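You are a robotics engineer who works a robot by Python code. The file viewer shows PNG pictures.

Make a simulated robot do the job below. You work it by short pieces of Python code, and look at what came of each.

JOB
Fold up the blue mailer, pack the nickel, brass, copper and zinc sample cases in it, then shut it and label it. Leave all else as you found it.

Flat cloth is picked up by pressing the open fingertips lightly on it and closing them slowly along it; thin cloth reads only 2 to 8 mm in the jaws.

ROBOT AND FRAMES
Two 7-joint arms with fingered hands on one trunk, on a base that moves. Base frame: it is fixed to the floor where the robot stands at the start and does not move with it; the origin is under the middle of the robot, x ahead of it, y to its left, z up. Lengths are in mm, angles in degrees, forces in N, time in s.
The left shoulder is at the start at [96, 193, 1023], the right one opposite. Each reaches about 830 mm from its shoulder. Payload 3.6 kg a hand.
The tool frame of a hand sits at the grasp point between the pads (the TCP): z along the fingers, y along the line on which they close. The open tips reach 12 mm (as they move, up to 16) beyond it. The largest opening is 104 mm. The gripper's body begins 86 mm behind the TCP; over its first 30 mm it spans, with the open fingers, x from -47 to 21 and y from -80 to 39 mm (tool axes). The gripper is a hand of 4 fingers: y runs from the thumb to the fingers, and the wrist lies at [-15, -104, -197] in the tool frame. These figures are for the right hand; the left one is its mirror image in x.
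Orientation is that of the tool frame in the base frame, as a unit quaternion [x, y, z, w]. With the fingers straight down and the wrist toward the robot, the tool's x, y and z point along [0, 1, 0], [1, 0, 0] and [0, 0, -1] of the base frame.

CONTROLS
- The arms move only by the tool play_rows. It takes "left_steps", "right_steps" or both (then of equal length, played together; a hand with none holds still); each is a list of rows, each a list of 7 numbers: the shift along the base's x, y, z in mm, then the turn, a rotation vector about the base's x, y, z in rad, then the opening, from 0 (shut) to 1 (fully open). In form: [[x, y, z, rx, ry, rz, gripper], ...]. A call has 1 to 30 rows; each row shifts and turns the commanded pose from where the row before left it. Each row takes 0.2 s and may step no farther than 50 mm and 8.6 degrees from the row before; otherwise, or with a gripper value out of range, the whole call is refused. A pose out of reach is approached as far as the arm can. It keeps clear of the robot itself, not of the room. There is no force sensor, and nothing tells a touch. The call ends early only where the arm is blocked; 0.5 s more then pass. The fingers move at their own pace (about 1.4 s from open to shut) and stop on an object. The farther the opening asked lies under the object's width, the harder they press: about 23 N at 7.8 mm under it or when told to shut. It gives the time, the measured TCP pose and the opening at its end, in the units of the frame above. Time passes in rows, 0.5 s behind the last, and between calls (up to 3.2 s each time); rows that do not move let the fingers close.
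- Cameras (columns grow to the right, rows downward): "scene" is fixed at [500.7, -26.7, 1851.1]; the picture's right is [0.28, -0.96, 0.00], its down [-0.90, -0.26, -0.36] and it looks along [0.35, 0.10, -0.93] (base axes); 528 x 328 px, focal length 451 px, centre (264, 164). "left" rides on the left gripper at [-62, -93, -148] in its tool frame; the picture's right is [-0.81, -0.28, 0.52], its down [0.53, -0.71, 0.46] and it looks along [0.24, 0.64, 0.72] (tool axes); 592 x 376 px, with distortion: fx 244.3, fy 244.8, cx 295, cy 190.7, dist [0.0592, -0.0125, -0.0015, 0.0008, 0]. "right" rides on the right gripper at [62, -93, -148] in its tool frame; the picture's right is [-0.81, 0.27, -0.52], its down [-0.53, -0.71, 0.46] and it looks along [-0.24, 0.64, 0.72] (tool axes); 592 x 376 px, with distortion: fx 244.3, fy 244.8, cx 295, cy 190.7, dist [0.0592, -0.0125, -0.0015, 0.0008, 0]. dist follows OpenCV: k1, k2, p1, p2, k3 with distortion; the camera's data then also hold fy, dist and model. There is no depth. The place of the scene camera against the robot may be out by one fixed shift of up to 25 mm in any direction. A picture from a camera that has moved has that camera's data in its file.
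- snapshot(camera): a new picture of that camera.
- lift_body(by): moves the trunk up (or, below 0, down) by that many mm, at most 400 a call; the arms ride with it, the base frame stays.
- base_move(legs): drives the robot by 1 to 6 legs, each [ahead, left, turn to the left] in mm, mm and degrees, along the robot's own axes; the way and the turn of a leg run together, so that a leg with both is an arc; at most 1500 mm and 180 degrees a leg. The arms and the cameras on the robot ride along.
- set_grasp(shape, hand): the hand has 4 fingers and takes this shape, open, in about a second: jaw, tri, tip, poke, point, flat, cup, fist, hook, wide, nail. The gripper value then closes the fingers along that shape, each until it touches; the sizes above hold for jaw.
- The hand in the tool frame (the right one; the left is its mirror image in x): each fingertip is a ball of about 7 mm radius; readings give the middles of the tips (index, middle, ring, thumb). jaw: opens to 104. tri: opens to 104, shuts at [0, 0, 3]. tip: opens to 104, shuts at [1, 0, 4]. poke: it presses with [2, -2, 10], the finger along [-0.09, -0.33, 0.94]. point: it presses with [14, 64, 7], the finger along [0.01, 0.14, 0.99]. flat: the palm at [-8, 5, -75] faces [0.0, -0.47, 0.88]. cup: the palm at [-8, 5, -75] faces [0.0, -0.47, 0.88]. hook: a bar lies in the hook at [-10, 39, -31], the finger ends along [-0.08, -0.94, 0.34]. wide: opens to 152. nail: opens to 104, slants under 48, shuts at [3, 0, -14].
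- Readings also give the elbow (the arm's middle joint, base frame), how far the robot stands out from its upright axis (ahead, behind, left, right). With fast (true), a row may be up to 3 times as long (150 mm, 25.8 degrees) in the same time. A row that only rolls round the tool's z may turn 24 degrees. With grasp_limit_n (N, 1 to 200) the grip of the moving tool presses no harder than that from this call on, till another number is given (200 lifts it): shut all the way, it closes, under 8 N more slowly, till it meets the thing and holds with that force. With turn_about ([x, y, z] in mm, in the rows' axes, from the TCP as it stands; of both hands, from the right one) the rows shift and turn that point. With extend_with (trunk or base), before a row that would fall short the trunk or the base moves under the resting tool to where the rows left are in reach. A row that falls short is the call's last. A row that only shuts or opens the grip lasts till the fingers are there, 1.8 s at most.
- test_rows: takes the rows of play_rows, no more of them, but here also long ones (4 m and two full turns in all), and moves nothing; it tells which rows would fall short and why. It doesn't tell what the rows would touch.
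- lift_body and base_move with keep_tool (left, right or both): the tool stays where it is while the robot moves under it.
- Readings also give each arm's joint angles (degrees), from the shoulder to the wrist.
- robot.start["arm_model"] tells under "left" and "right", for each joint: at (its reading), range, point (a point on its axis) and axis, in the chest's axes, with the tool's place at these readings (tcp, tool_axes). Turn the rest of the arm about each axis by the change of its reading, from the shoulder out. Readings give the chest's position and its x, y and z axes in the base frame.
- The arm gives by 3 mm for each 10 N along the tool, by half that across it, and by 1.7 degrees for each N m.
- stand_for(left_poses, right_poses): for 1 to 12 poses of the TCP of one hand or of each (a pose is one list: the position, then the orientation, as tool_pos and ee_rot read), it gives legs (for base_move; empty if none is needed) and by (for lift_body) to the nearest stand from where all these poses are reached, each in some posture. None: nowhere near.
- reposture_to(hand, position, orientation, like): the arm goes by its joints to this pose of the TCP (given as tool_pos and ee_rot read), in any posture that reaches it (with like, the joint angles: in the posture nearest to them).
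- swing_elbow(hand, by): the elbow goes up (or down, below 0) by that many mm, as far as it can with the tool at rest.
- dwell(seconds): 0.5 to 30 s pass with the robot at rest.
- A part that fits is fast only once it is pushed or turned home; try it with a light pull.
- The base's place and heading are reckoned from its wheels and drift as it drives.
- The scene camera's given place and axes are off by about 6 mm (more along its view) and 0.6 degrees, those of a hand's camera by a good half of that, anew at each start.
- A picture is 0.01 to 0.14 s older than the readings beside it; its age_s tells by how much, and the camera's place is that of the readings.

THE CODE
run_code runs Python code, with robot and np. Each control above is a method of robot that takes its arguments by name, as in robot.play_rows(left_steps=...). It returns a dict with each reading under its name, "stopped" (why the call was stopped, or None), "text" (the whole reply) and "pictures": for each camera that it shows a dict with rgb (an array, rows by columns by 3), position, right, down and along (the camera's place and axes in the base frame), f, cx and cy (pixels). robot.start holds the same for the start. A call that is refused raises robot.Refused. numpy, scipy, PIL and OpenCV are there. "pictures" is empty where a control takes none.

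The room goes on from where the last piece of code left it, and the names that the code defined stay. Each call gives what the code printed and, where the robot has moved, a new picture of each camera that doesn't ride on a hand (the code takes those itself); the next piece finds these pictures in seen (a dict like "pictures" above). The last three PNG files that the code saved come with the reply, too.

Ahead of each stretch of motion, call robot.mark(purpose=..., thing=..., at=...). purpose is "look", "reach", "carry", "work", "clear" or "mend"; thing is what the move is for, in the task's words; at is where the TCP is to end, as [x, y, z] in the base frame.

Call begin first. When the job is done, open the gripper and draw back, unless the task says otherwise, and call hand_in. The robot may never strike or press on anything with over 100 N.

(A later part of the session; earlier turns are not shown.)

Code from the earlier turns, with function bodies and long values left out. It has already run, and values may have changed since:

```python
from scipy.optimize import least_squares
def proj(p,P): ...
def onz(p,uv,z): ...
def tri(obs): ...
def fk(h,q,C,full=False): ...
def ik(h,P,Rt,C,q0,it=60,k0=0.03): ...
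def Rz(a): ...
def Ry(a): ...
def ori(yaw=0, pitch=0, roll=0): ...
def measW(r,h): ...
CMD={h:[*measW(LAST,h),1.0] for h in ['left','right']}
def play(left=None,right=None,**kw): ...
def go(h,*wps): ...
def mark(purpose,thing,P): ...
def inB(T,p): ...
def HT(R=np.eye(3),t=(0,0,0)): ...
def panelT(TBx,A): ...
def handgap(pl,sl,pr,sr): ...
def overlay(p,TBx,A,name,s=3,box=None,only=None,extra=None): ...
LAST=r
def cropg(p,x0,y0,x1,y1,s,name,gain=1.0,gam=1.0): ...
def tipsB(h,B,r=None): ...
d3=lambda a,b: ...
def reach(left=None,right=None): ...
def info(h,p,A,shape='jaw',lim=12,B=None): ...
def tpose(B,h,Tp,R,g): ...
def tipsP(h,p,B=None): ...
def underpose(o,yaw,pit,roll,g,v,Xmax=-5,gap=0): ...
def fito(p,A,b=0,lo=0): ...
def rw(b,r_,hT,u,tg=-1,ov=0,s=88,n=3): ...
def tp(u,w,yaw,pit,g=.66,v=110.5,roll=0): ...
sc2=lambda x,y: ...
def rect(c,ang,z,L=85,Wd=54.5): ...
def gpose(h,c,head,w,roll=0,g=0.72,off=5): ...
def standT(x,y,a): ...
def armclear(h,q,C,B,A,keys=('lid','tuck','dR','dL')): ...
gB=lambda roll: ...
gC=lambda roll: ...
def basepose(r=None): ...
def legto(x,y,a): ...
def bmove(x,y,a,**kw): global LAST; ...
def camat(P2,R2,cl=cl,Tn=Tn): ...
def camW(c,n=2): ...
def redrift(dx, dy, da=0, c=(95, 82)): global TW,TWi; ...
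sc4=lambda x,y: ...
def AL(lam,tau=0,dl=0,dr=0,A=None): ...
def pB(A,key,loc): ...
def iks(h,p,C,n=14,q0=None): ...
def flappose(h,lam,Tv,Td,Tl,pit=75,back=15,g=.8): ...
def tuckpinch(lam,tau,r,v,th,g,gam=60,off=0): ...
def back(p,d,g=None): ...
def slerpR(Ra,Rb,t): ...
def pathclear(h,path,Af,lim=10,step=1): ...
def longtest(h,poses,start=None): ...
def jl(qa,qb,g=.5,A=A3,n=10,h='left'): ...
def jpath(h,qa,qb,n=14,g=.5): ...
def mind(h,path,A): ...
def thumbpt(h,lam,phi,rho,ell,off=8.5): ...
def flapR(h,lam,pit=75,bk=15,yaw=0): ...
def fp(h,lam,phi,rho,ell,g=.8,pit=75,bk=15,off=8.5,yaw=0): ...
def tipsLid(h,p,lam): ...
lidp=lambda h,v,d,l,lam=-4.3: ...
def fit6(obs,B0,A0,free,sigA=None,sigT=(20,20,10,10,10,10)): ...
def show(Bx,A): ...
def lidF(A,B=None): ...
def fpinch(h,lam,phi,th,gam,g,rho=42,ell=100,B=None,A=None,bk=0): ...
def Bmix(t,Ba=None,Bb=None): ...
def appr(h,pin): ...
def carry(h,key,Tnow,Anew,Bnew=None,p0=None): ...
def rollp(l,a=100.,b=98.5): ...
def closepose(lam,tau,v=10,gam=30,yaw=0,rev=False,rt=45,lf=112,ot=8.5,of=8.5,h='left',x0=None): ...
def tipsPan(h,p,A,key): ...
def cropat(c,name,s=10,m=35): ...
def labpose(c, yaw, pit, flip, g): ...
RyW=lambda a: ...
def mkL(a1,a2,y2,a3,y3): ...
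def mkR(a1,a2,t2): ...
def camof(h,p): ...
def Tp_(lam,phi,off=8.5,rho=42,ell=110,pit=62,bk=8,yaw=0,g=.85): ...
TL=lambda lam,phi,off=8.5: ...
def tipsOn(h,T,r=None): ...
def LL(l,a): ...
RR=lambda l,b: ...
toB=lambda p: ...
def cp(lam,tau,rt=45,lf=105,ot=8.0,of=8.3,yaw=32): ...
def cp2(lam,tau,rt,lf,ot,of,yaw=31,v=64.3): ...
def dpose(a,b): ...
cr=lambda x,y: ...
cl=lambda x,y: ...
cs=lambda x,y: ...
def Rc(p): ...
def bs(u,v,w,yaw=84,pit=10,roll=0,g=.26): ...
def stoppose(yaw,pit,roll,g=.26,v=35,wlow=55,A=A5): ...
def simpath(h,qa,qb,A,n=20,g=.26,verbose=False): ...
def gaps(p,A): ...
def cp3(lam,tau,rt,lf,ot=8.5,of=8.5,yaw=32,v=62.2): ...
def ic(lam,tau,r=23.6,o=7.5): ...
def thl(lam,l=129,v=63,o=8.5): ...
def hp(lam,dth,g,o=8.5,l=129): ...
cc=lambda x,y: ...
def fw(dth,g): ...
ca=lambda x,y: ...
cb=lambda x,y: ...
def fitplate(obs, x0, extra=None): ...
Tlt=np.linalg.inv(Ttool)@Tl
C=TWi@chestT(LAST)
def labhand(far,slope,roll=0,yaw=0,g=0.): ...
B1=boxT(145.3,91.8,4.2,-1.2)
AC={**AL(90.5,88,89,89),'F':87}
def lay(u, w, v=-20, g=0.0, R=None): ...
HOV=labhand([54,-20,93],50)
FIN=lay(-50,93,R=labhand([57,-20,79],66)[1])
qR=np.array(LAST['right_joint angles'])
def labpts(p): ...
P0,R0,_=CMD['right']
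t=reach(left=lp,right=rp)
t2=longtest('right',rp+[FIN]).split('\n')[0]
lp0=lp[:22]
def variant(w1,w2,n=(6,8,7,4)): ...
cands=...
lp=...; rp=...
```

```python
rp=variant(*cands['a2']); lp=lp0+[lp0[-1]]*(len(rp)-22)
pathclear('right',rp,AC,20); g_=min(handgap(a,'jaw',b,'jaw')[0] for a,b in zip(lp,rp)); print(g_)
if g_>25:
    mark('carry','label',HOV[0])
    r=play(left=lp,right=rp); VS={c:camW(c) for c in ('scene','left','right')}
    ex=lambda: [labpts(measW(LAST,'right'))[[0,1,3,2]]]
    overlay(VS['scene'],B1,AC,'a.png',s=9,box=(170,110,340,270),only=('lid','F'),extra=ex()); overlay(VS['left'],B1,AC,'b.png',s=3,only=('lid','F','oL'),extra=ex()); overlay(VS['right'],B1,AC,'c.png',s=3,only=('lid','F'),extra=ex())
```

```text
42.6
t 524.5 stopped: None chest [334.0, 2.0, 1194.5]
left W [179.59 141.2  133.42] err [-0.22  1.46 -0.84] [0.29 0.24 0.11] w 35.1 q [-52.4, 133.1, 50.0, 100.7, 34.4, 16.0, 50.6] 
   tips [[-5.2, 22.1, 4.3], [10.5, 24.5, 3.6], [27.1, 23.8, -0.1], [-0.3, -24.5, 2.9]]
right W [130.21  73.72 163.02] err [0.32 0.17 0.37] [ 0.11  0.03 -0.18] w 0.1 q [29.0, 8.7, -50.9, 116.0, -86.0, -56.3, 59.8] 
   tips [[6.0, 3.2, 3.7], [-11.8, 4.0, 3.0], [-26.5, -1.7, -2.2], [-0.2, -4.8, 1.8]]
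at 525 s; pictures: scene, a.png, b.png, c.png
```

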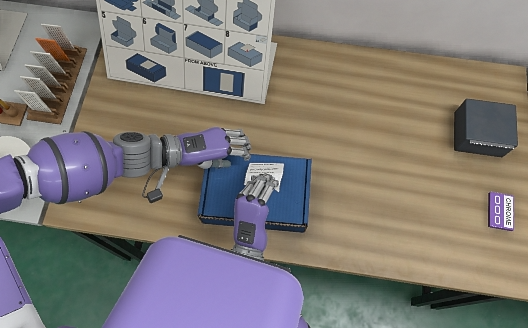

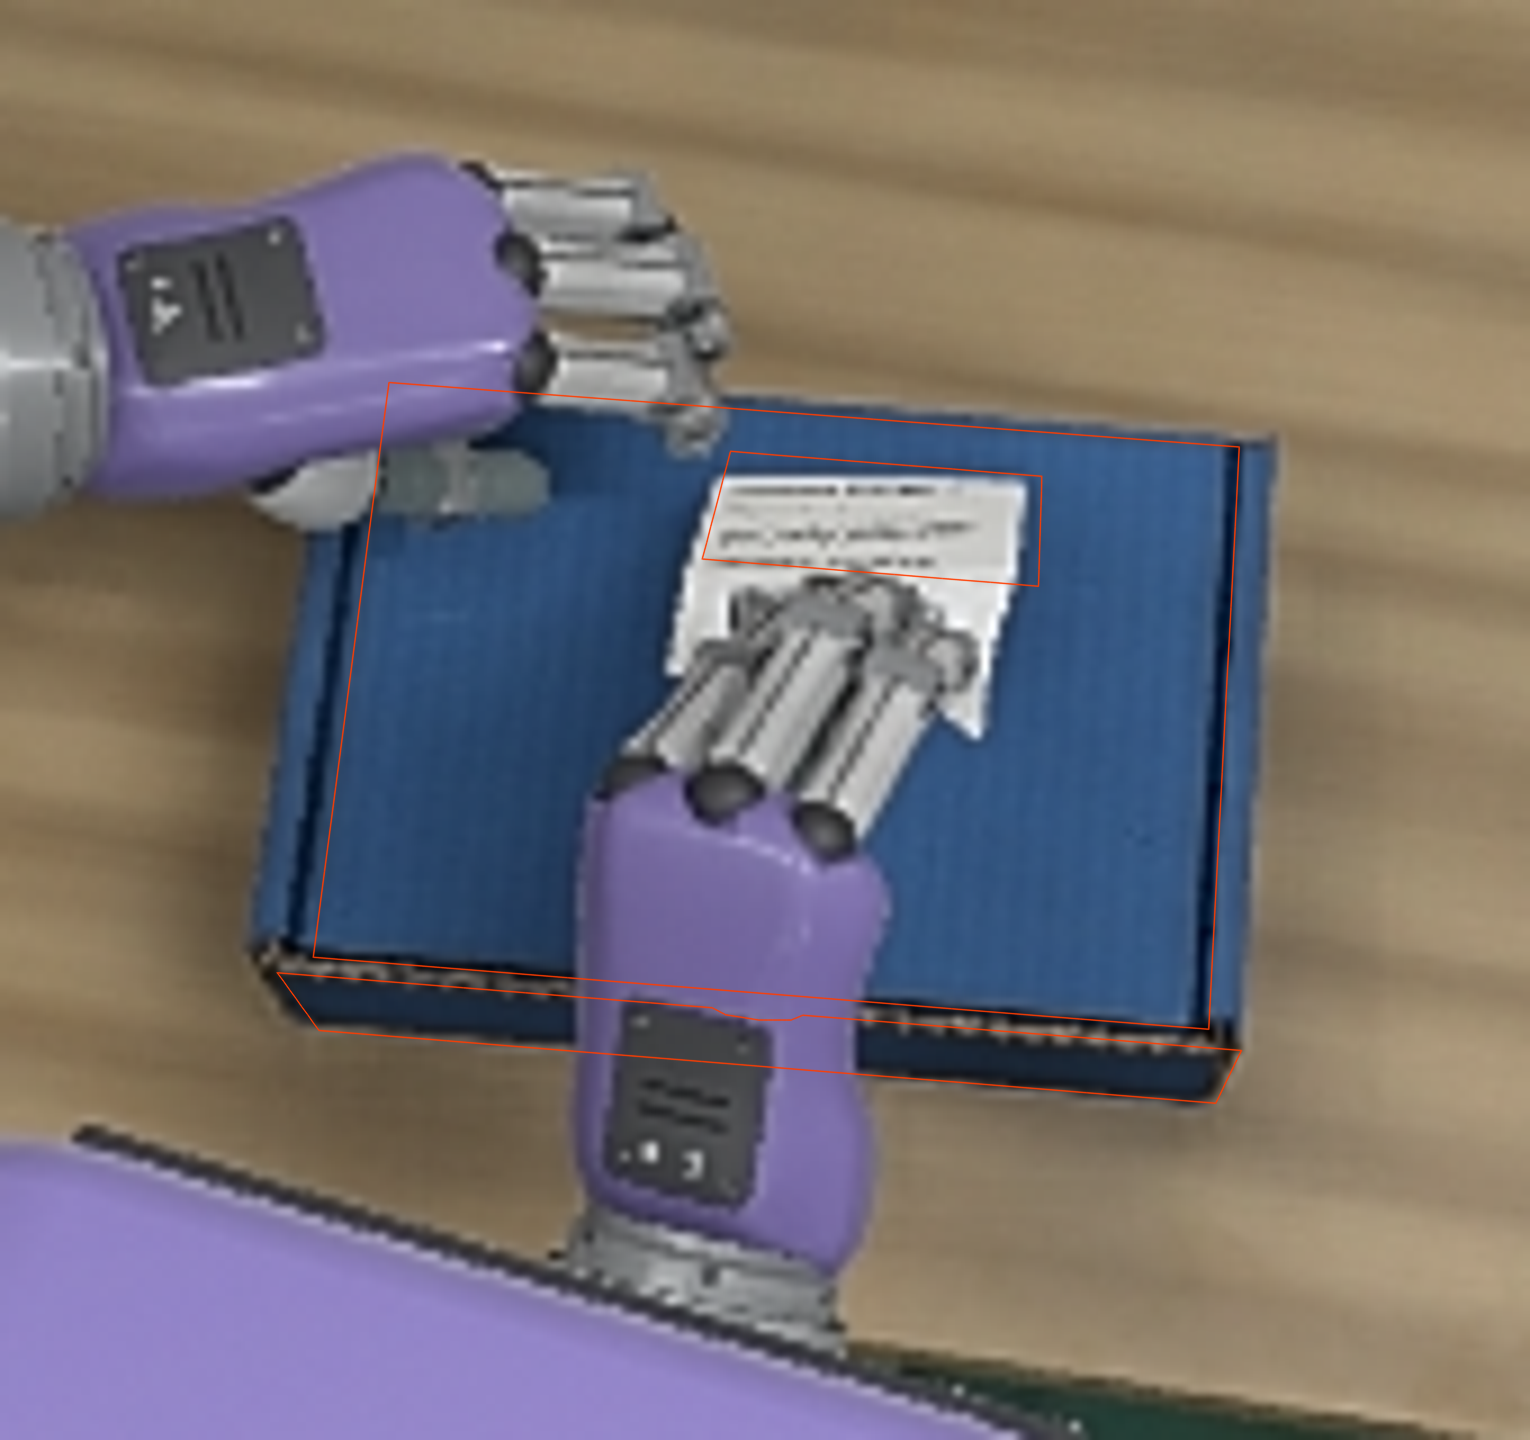

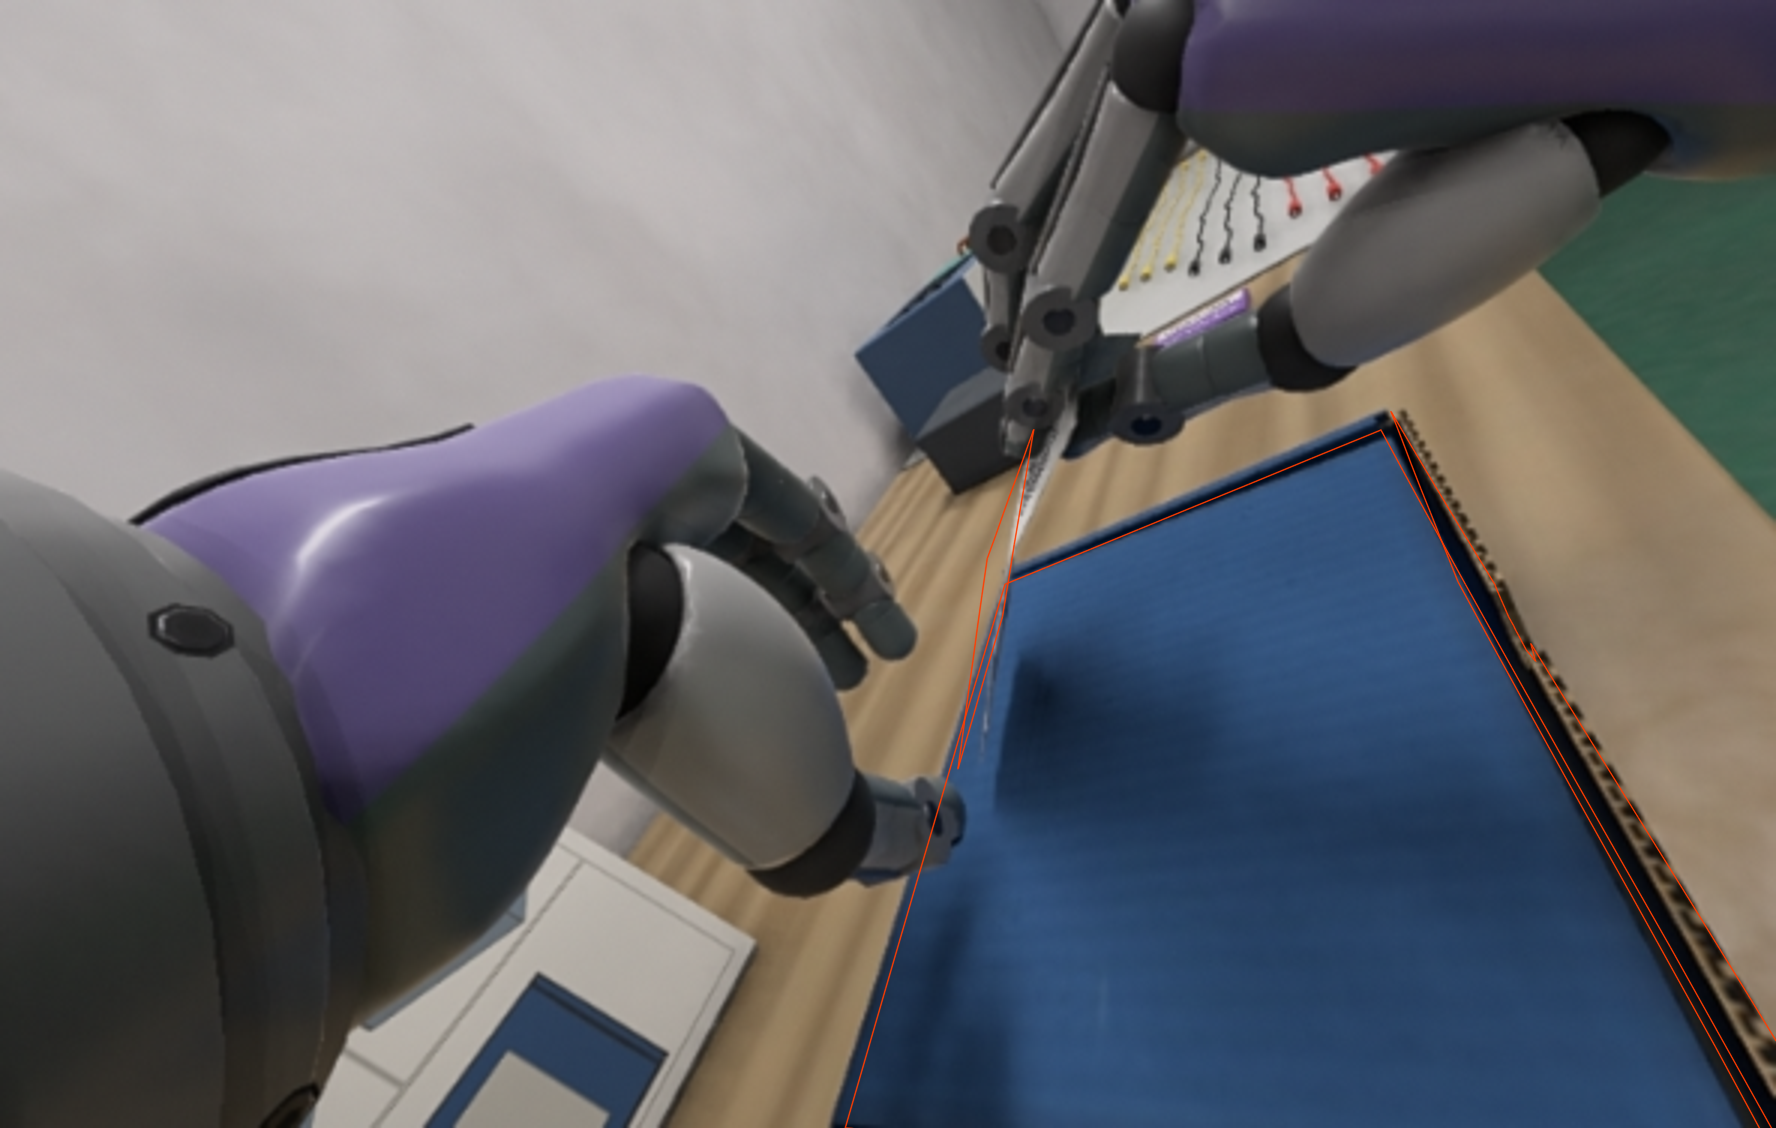

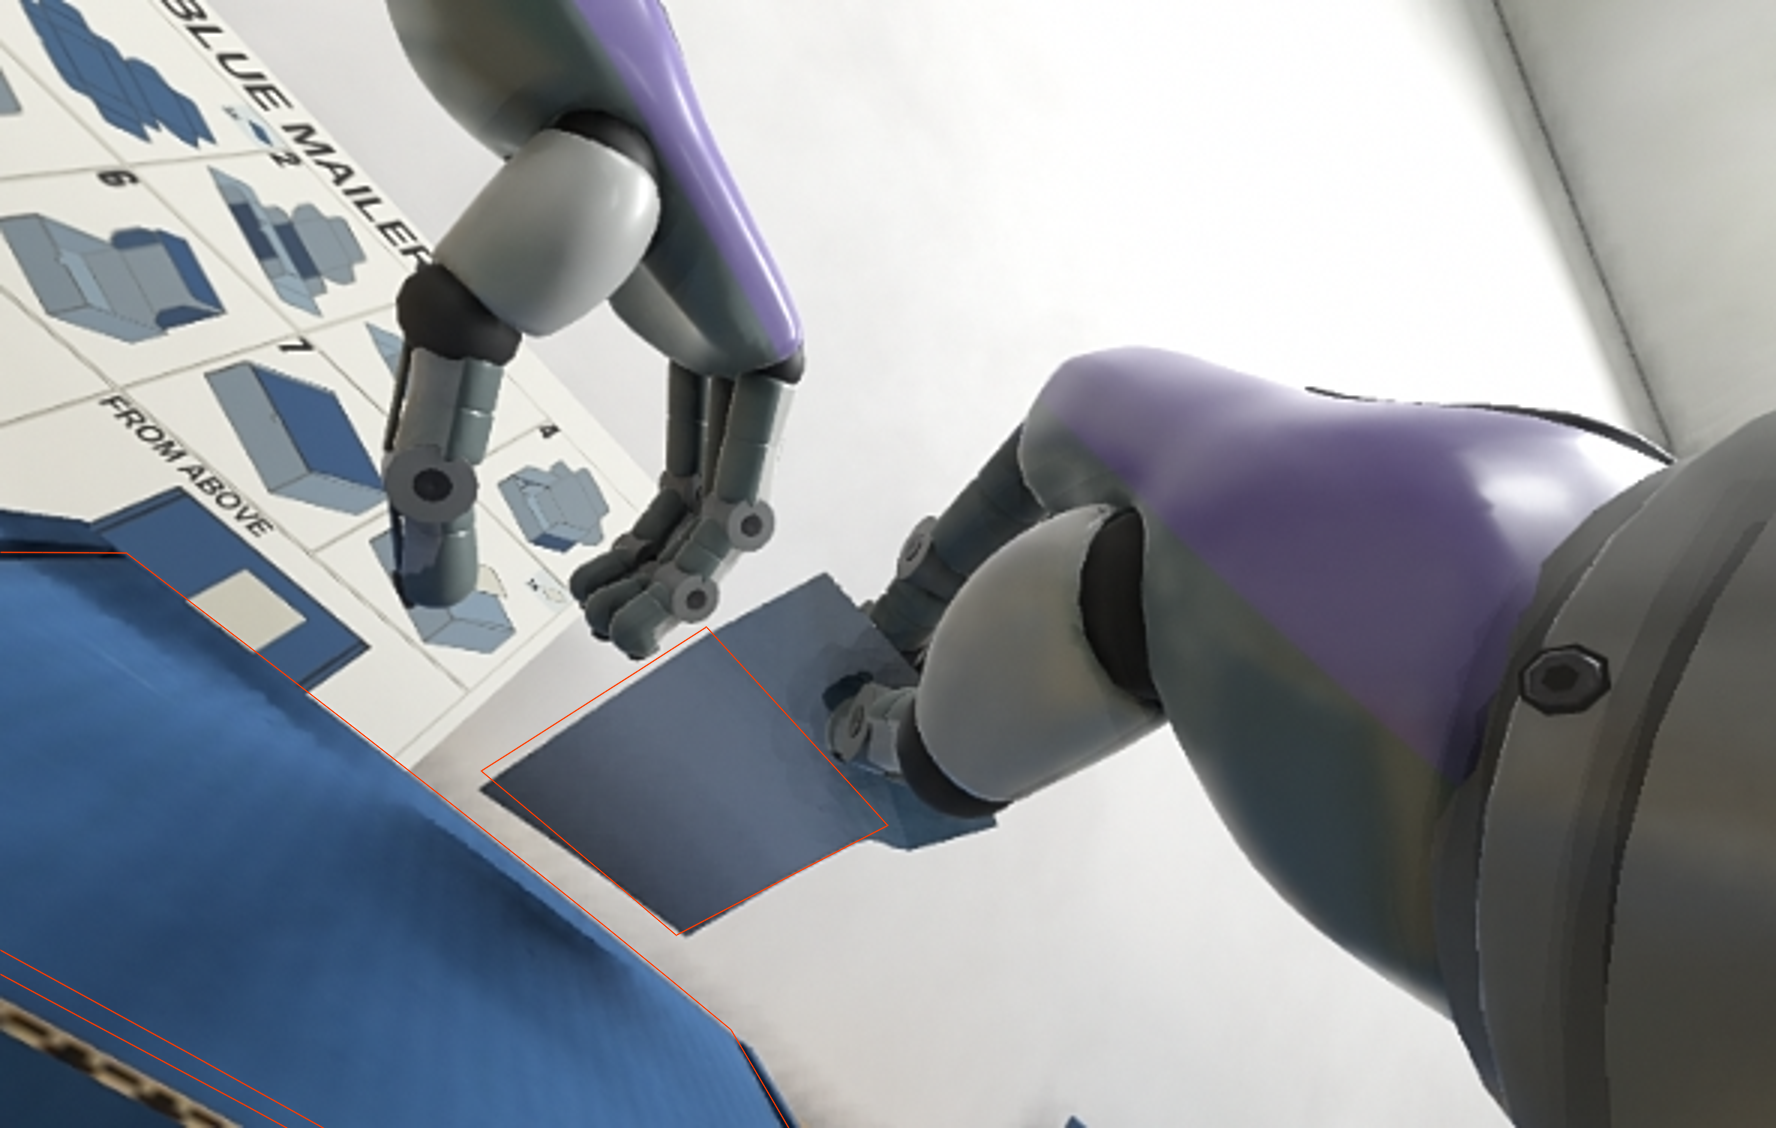

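```python
camS,camL,camR=VS['scene'],VS['left'],VS['right']; c9=lambda x,y:(170+x/9,110+y/9)
# box pose from the hand cameras and the scene
obs=[(camL,'oR',[-77.5,-196.5,-1.5],d3(1383,411)),(camL,'oR',[77.5,-196.5,-1.5],d3(1013,568)),(camL,'F',[-143.5,0,0],d3(1545,672)),
(camR,'oL',[77.5,196.5,0],d3(92,522)),(camR,'oR',[77.5,-196.5,0],d3(752,1045)),
(camS,'oR',[77.5,-196.5,-1.5],c9(1278,436)),(camS,'oL',[-77.5,196.5,-1.5],c9(248,942)),(camS,'oR',[-77.5,-196.5,-1.5],c9(1243,1022)),(camS,'base',[-79,-120.5,-1.5],c9(1220,1098))]
Bt,A4=fit6(obs,B1,AC,['F'],sigA={'F':2},sigT=(20,20,1,.3,.3,3)); print(Bt.round(3))
import copy
def shiftcam(c,obs_,Bx,A):
    PT=panelT(Bx,A)
    def mk(d): c2=dict(c); c2['position']=c['position']+d; return c2
    s=least_squares(lambda d:np.r_[np.concatenate([proj(mk(d),inB(PT[k],p))[0]-uv for cc_,k,p,uv in obs_ if cc_ is c]),d/[10,10,2]],np.zeros(3)); print('shift',s.x.round(1)); return mk(s.x)
cS=shiftcam(camS,obs,Bt,A4)
Bi=np.linalg.inv(Bt)
for nm,a,b in [('FL',d3(479,789),c9(713,477)),('FR',d3(686,937),c9(1027,484)),('NL',d3(825,572),c9(665,672)),('NR',d3(997,824),c9(979,741))]:
    X,e=tri([(camR,a),(cS,b)]); print(nm,inB(Bi,X).round(1),np.round(e,1),(proj(camL,X)[0]*3).round(0))
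print(tipsB('right',Bt).round(1))
cropg(camL,290,100,400,280,9,'a.png',1.5,.8)
```

```text
d [ 0.9  1.6 -0.5 -0.2 -0.1 -1.6] {'F': 84.8} lam 90.5 res [0.8, 0.6, -2.1, 0.6, -0.3, -3.5, 0.0, 0.0, -0.8, -0.6, 1.0, 1.1, 0.1, -0.5, -0.3, 2.4, -0.6, 2.4]
 base corners [[74.0, -28.9, -1.4], [228.9, -21.9, -1.1], [218.2, 215.9, -2.0], [63.3, 208.9, -2.3]]
[[  1.    -0.04  -0.   146.1 ]
 [  0.04   1.     0.    93.51]
 [  0.    -0.     1.    -1.66]
 [  0.     0.     0.     1.  ]]
shift [-3.  -0.6  0.1]
FL [45.4 19.6 89.2] [2.2 2.2] [988. 768.]
FR [ 50.6 -57.4  92.8] [1.1 1.1] [1013.  609.]
NL [-32.8  18.6 170.8] [1.3 1.3] [1087.  424.]
NR [-38.5 -52.1 161.7] [0.7 0.7] [1151.  334.]
[[-10.7 -14.6 164.7]
 [-14.4 -31.1 170. ]
 [-24.3 -44.5 170.4]
 [-16.9 -21.1 159.7]]
at 525 s; pictures: a.png
```

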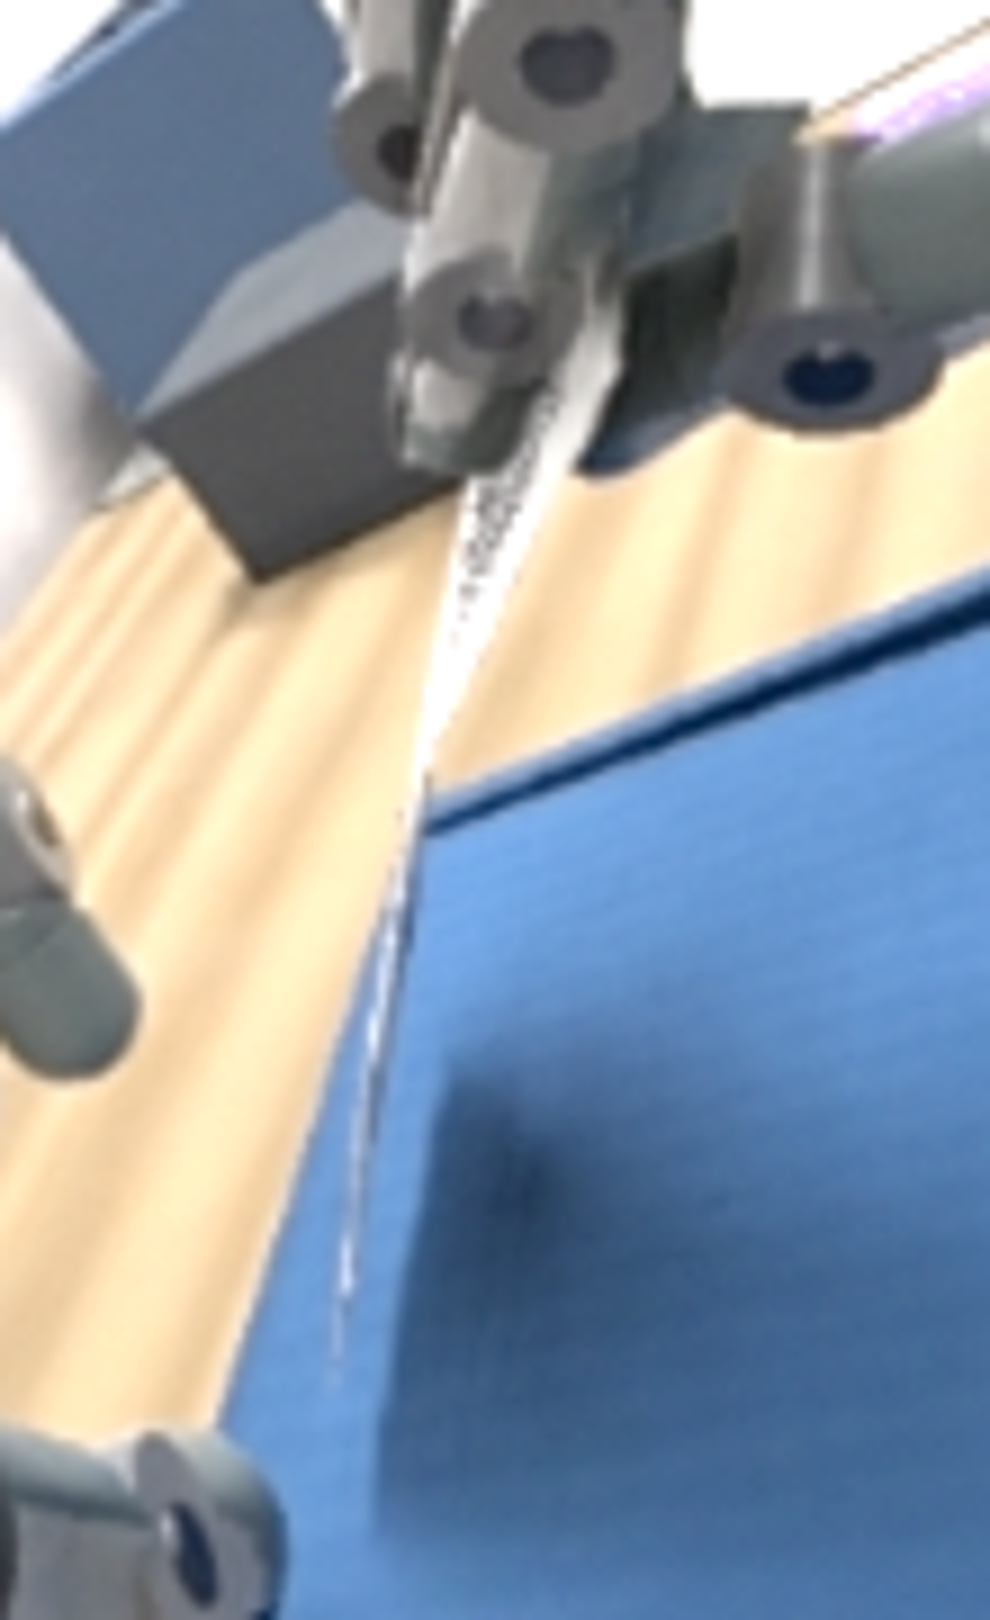

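```python
obsS=[o for o in obs if o[0] is camS]; cS=shiftcam(camS,obsS,B1,AC); Bi=np.linalg.inv(B1); Q={}
for nm,a,b in [('FL',d3(479,789),c9(713,477)),('FR',d3(686,937),c9(1027,484)),('NL',d3(825,572),c9(665,672)),('NR',d3(997,824),c9(979,741))]:
    X,e=tri([(camR,a),(cS,b)]); Q[nm]=inB(Bi,X); print(nm,Q[nm].round(1),np.round(e,1))
far=(Q['FL']+Q['FR'])/2; near=(Q['NL']+Q['NR'])/2; th=tipsB('right',B1)[3]; thc=tipsP('right',CMD['right'])[3]
print(far.round(1),near.round(1),th.round(1),thc.round(1),'heading',np.degrees(np.arctan2(*(far-near)[[1,0]])).round(1))
Rb=B1[:3,:3].T@CMD['right'][1]
def layp(al,d,far_=(57,-19.7,79.5),yaw=2.,g=0.):
    be=np.radians(40+d); a=np.radians(al); v=75*np.array([-np.cos(a),0,np.sin(a)])+19.5*np.array([-np.cos(be),0,np.sin(be)])+6*np.array([-np.sin(be),0,-np.cos(be)])
    v[1]=(th-far)[1]; T=np.array(far_)+Rz(yaw)@v+(thc-th)
    return tpose(B1,'right',T,Rz(yaw)@Ry(d)@Rb,g),T
print(layp(52,0,far,0)[1].round(1))
for al,d in [(52,0),(30,4),(12,8),(8,8),(6,8),(4,12),(2,14)]:
    p,T=layp(al,d); print(al,d,T.round(1),info('right',p,AC,lim=15))
```

```text
shift [-2.  -3.4  0.1]
FL [48.1 18.7 88.3] [0.9 0.9]
FR [ 51.3 -58.8  92.2] [0.1 0.1]
NL [-30.5  20.1 170.5] [0.1 0.1]
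NR [-38.  -51.  161.8] [0.1 0.1]
[ 49.7 -20.   90.3] [-34.3 -15.4 166.2] [-16.9 -18.3 159.3] [-17.4 -19.1 155.6] heading -3.1
[-15.9 -19.1 153.6]
52 0 [ -8.6 -21.  142.8] P[139.  72. 150.] g0.00 wr[-84.  80. 133.] wd376 {} {}
30 4 [-26.7 -21.7 122.5] P[121.  70. 130.] g0.00 wr[-102.   78.  128.] wd368 {} {}
12 8 [-34.5 -21.9 101.8] P[114.  70. 109.] g0.00 wr[-109.   77.  122.] wd368 {'F': (11.1, 'th1', 'in'), 'lid': (8.0, 'th2', 'out'), 'tuck': (12.1, 'th2', 'in')} {}
8 8 [-35.4 -22.   96.7] P[113.  70. 104.] g0.00 wr[-109.   77.  117.] wd372 {'F': (6.0, 'th1', 'out'), 'lid': (2.8, 'th2', 'out'), 'tuck': (6.9, 'th2', 'in')} {}
6 8 [-35.7 -22.   94.1] P[113.  69. 101.] g0.00 wr[-110.   77.  115.] wd373 {'F': (3.4, 'th1', 'out'), 'lid': (0.2, 'th2', 'out'), 'tuck': (4.3, 'th2', 'in')} {}
4 12 [-35.1 -22.   92.7] P[114.  70.  99.] g0.00 wr[-107.   77.  128.] wd365 {'F': (5.3, 'th1', 'in'), 'lid': (0.3, 'th2', 'out'), 'tuck': (5.6, 'th2', 'in')} {}
2 14 [-34.9 -22.   90.6] P[115.  70.  97.] g0.00 wr[-105.   77.  134.] wd362 {'F': (4.8, 'th1', 'in'), 'lid': (-0.9, 'th2', 'out'), 'tuck': (4.9, 'th2', 'in')} {}
at 525 s; pictures: none, as the robot has not moved
```

```python
def LP(al,d,dz=0,du=0,yaw=2.5): return layp(al,d,(55.8+du,-19.7,79.5+dz),yaw)[0]
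rp=[LP(52,0,9,-3.5,.8),LP(52,0,4.5,-.8,1.8),LP(51.5,.3,1.5),LP(49,1,.5),LP(44,2),LP(37,3.3),LP(29,4.8),LP(21,6.2),LP(14.5,7.3),LP(10,7.9),LP(8,8)]
print([dpose(a,b)[0].tolist() for a,b in zip([CMD['right']]+rp,rp)])
t=reach(right=rp); print(t)
if t.startswith('every'):
    mark('carry','label (lay it on the lid)',rp[-1][0])
    r=play(right=rp); VS={c:camW(c) for c in ('scene','left','right')}
    TG=[np.array([inB(B1,[a,b,79.3]) for a,b in [(57.3,18.8),(57.3,-58.2),(-57.3,-58.2),(-57.3,18.8)]])]
    cS=dict(VS['scene']); cS['position']=cS['position']+[-2,-3.4,0]
    overlay(cS,B1,AC,'a.png',s=9,box=(170,110,340,270),only=('lid','F'),extra=TG); overlay(VS['left'],B1,AC,'b.png',s=3,only=('lid','F','oL'),extra=TG); overlay(VS['right'],B1,AC,'c.png',s=3,only=('lid','F'),extra=TG)
```

```text
[[4.2, -0.3, -3.8], [2.7, -0.9, -4.5], [0.4, -0.8, -3.3], [-2.3, -0.3, -2.9], [-4.4, -0.5, -4.7], [-5.5, -0.6, -6.6], [-5.2, -0.6, -8.3], [-4.0, -0.5, -9.1], [-2.2, -0.3, -7.8], [-1.0, -0.1, -5.6], [-0.4, -0.0, -2.6]]
every row is in reach
t 527.0 stopped: None chest [334.0, 1.9, 1194.5]
right W [110.88  69.01 102.42] err [-1.27  0.38 -1.15] [ 0.03 -0.07  0.15] w 0.1 q [24.1, 12.1, -50.5, 115.3, -81.9, -54.5, 60.8] 
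   tips [[6.0, 3.2, 3.7], [-12.8, 3.0, 3.0], [-26.5, -1.7, -2.2], [-1.3, -6.5, 1.3]]
at 527 s; pictures: scene, a.png, b.png, c.png
```

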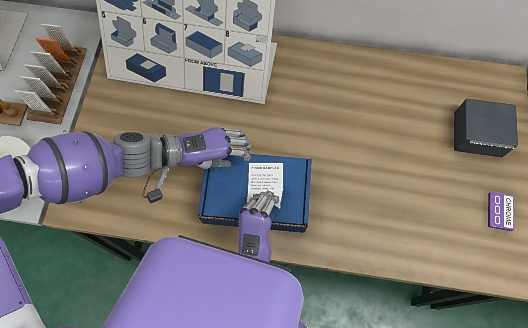

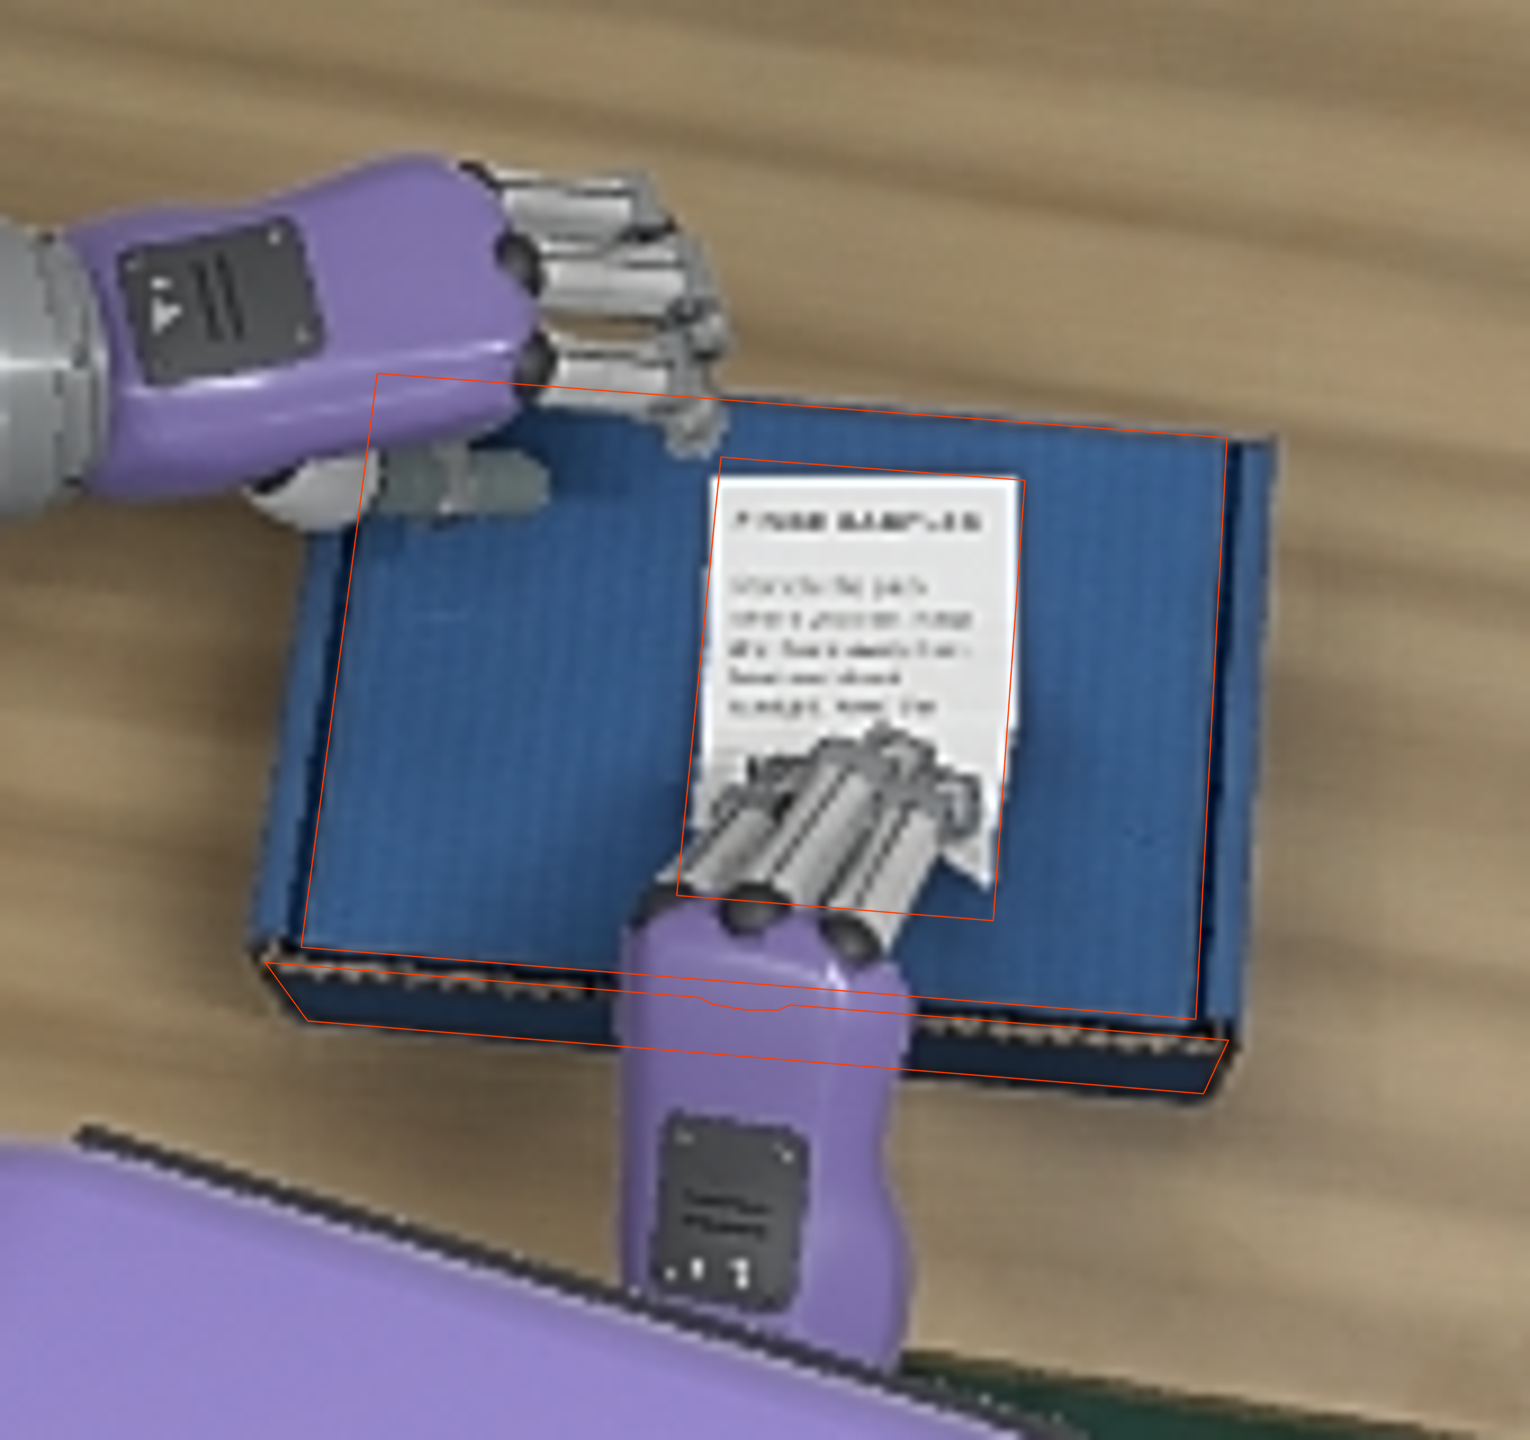

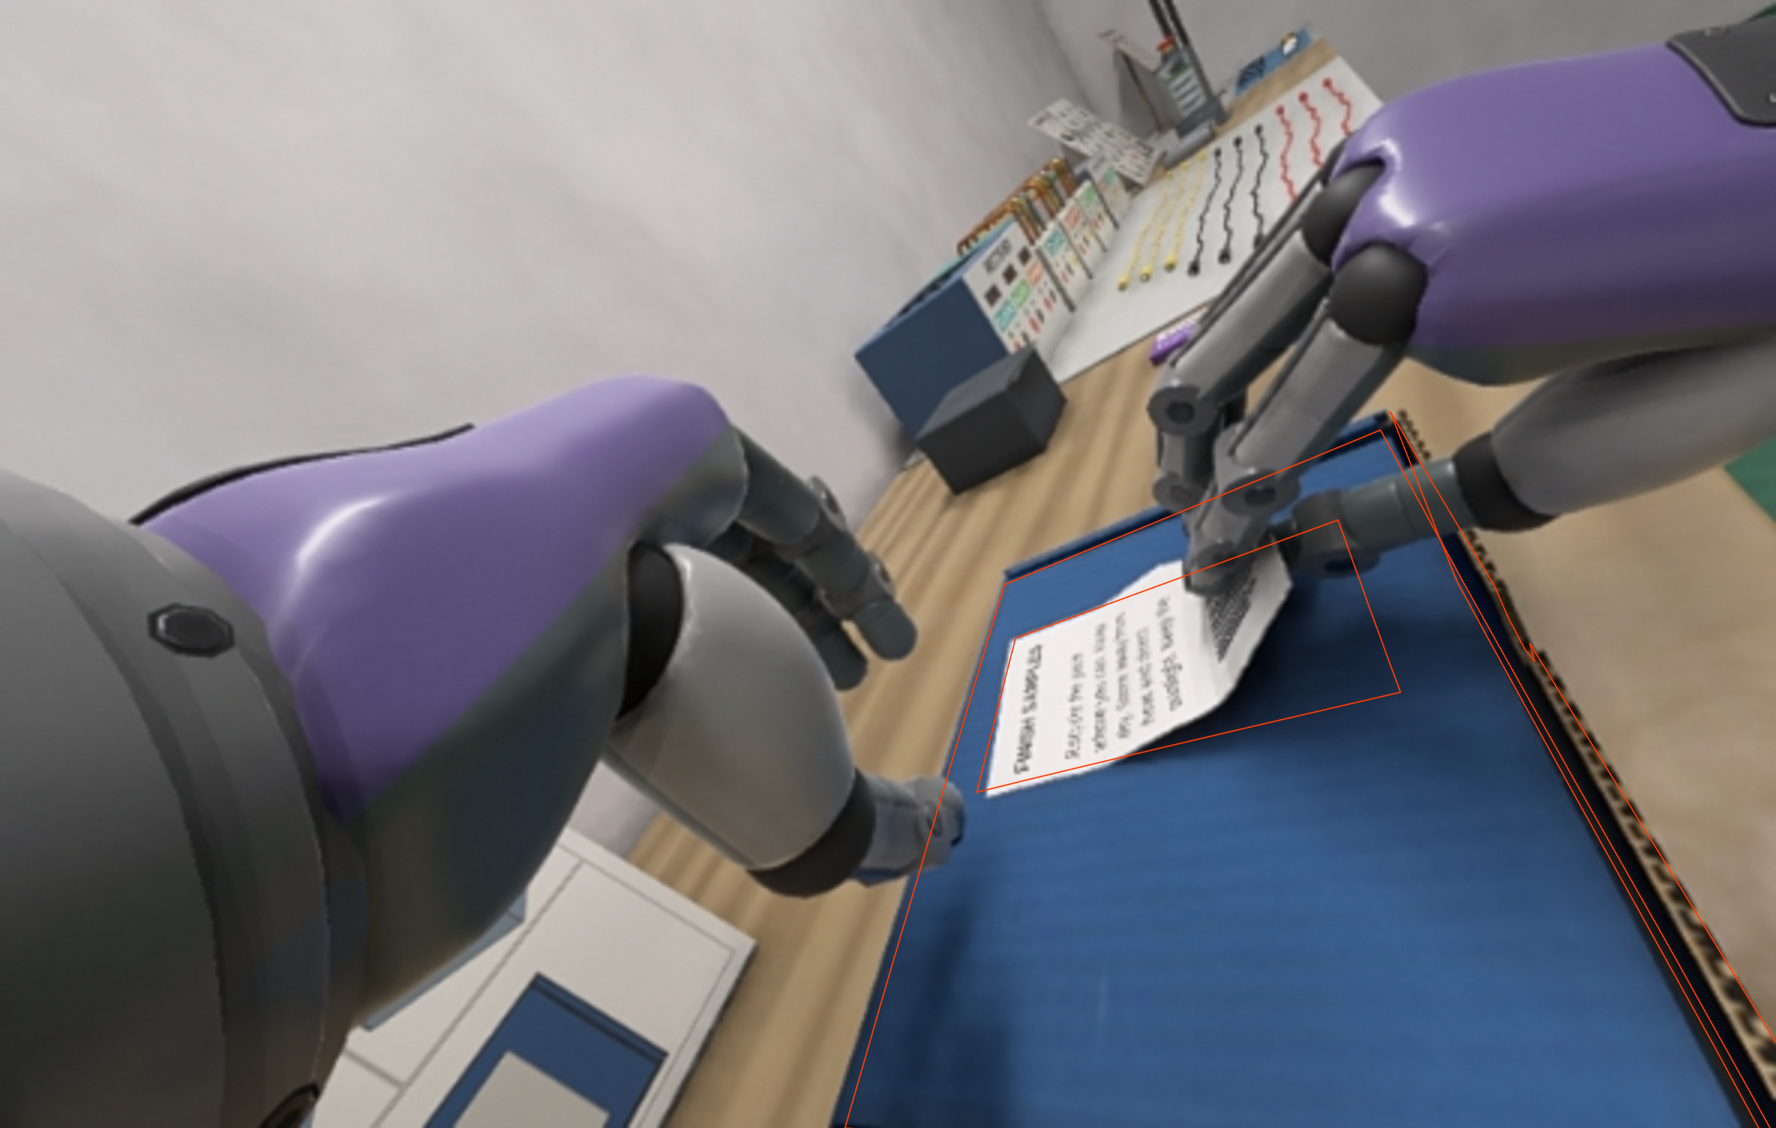

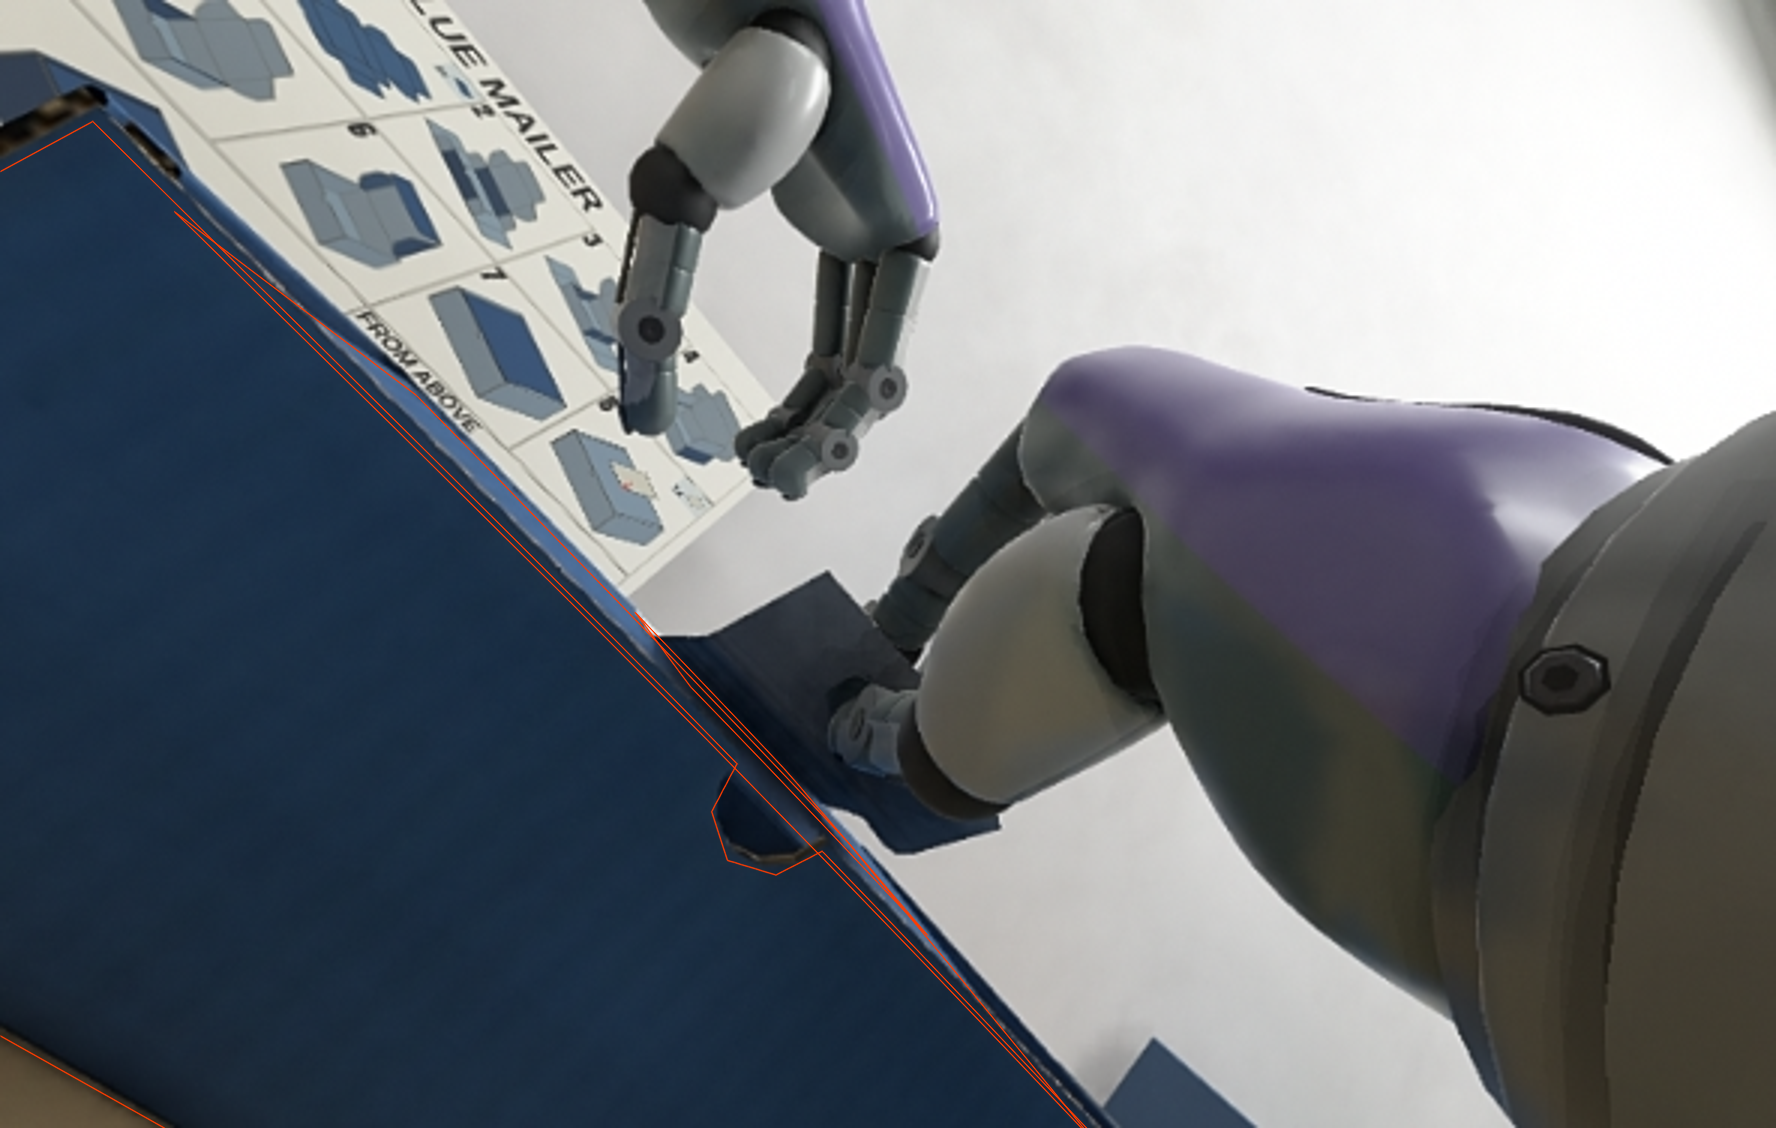

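```python
camL=VS['left']; Bi=np.linalg.inv(B1); zl=inB(B1,[0,0,79.2])[2]
cropg(camL,310,165,450,280,12,'a.png',1.1,1.); cropg(VS['scene'],235,145,300,215,20,'b.png',1.1,1.)
for nm,c,uv in [('FL',camL,d3(987,797)),('FR',camL,d3(1011,640)),('JL',camL,d3(1105,768)),('JR',camL,d3(1108,605)),('lid BR',camL,d3(1005,583)),('lid FR',camL,d3(1381,431)),('FL',cS,c9(711,478)),('FR',cS,c9(1018,477)),('box BR',cS,c9(1278,436)),('box FL',cS,c9(248,942)),('box FR',cS,c9(1243,1022))]:
    print(nm,inB(Bi,onz(c,uv,zl)[0]).round(1))
```

```text
FL [52.7 21.9 79.2]
FR [ 59.2 -58.   79.2]
JL [13.5 21.4 79.2]
JR [ 17.6 -57.5  79.2]
lid BR [  71.6 -105.8   79.2]
lid FR [ -76.7 -101.3   79.2]
FL [51.4 20.7 79.2]
FR [ 58.  -56.5  79.2]
box BR [  74.5 -121.3   79.2]
box FL [-77.4 120.9  79.2]
box FR [ -77.4 -119.7   79.2]
at 527 s; pictures: a.png, b.png
```

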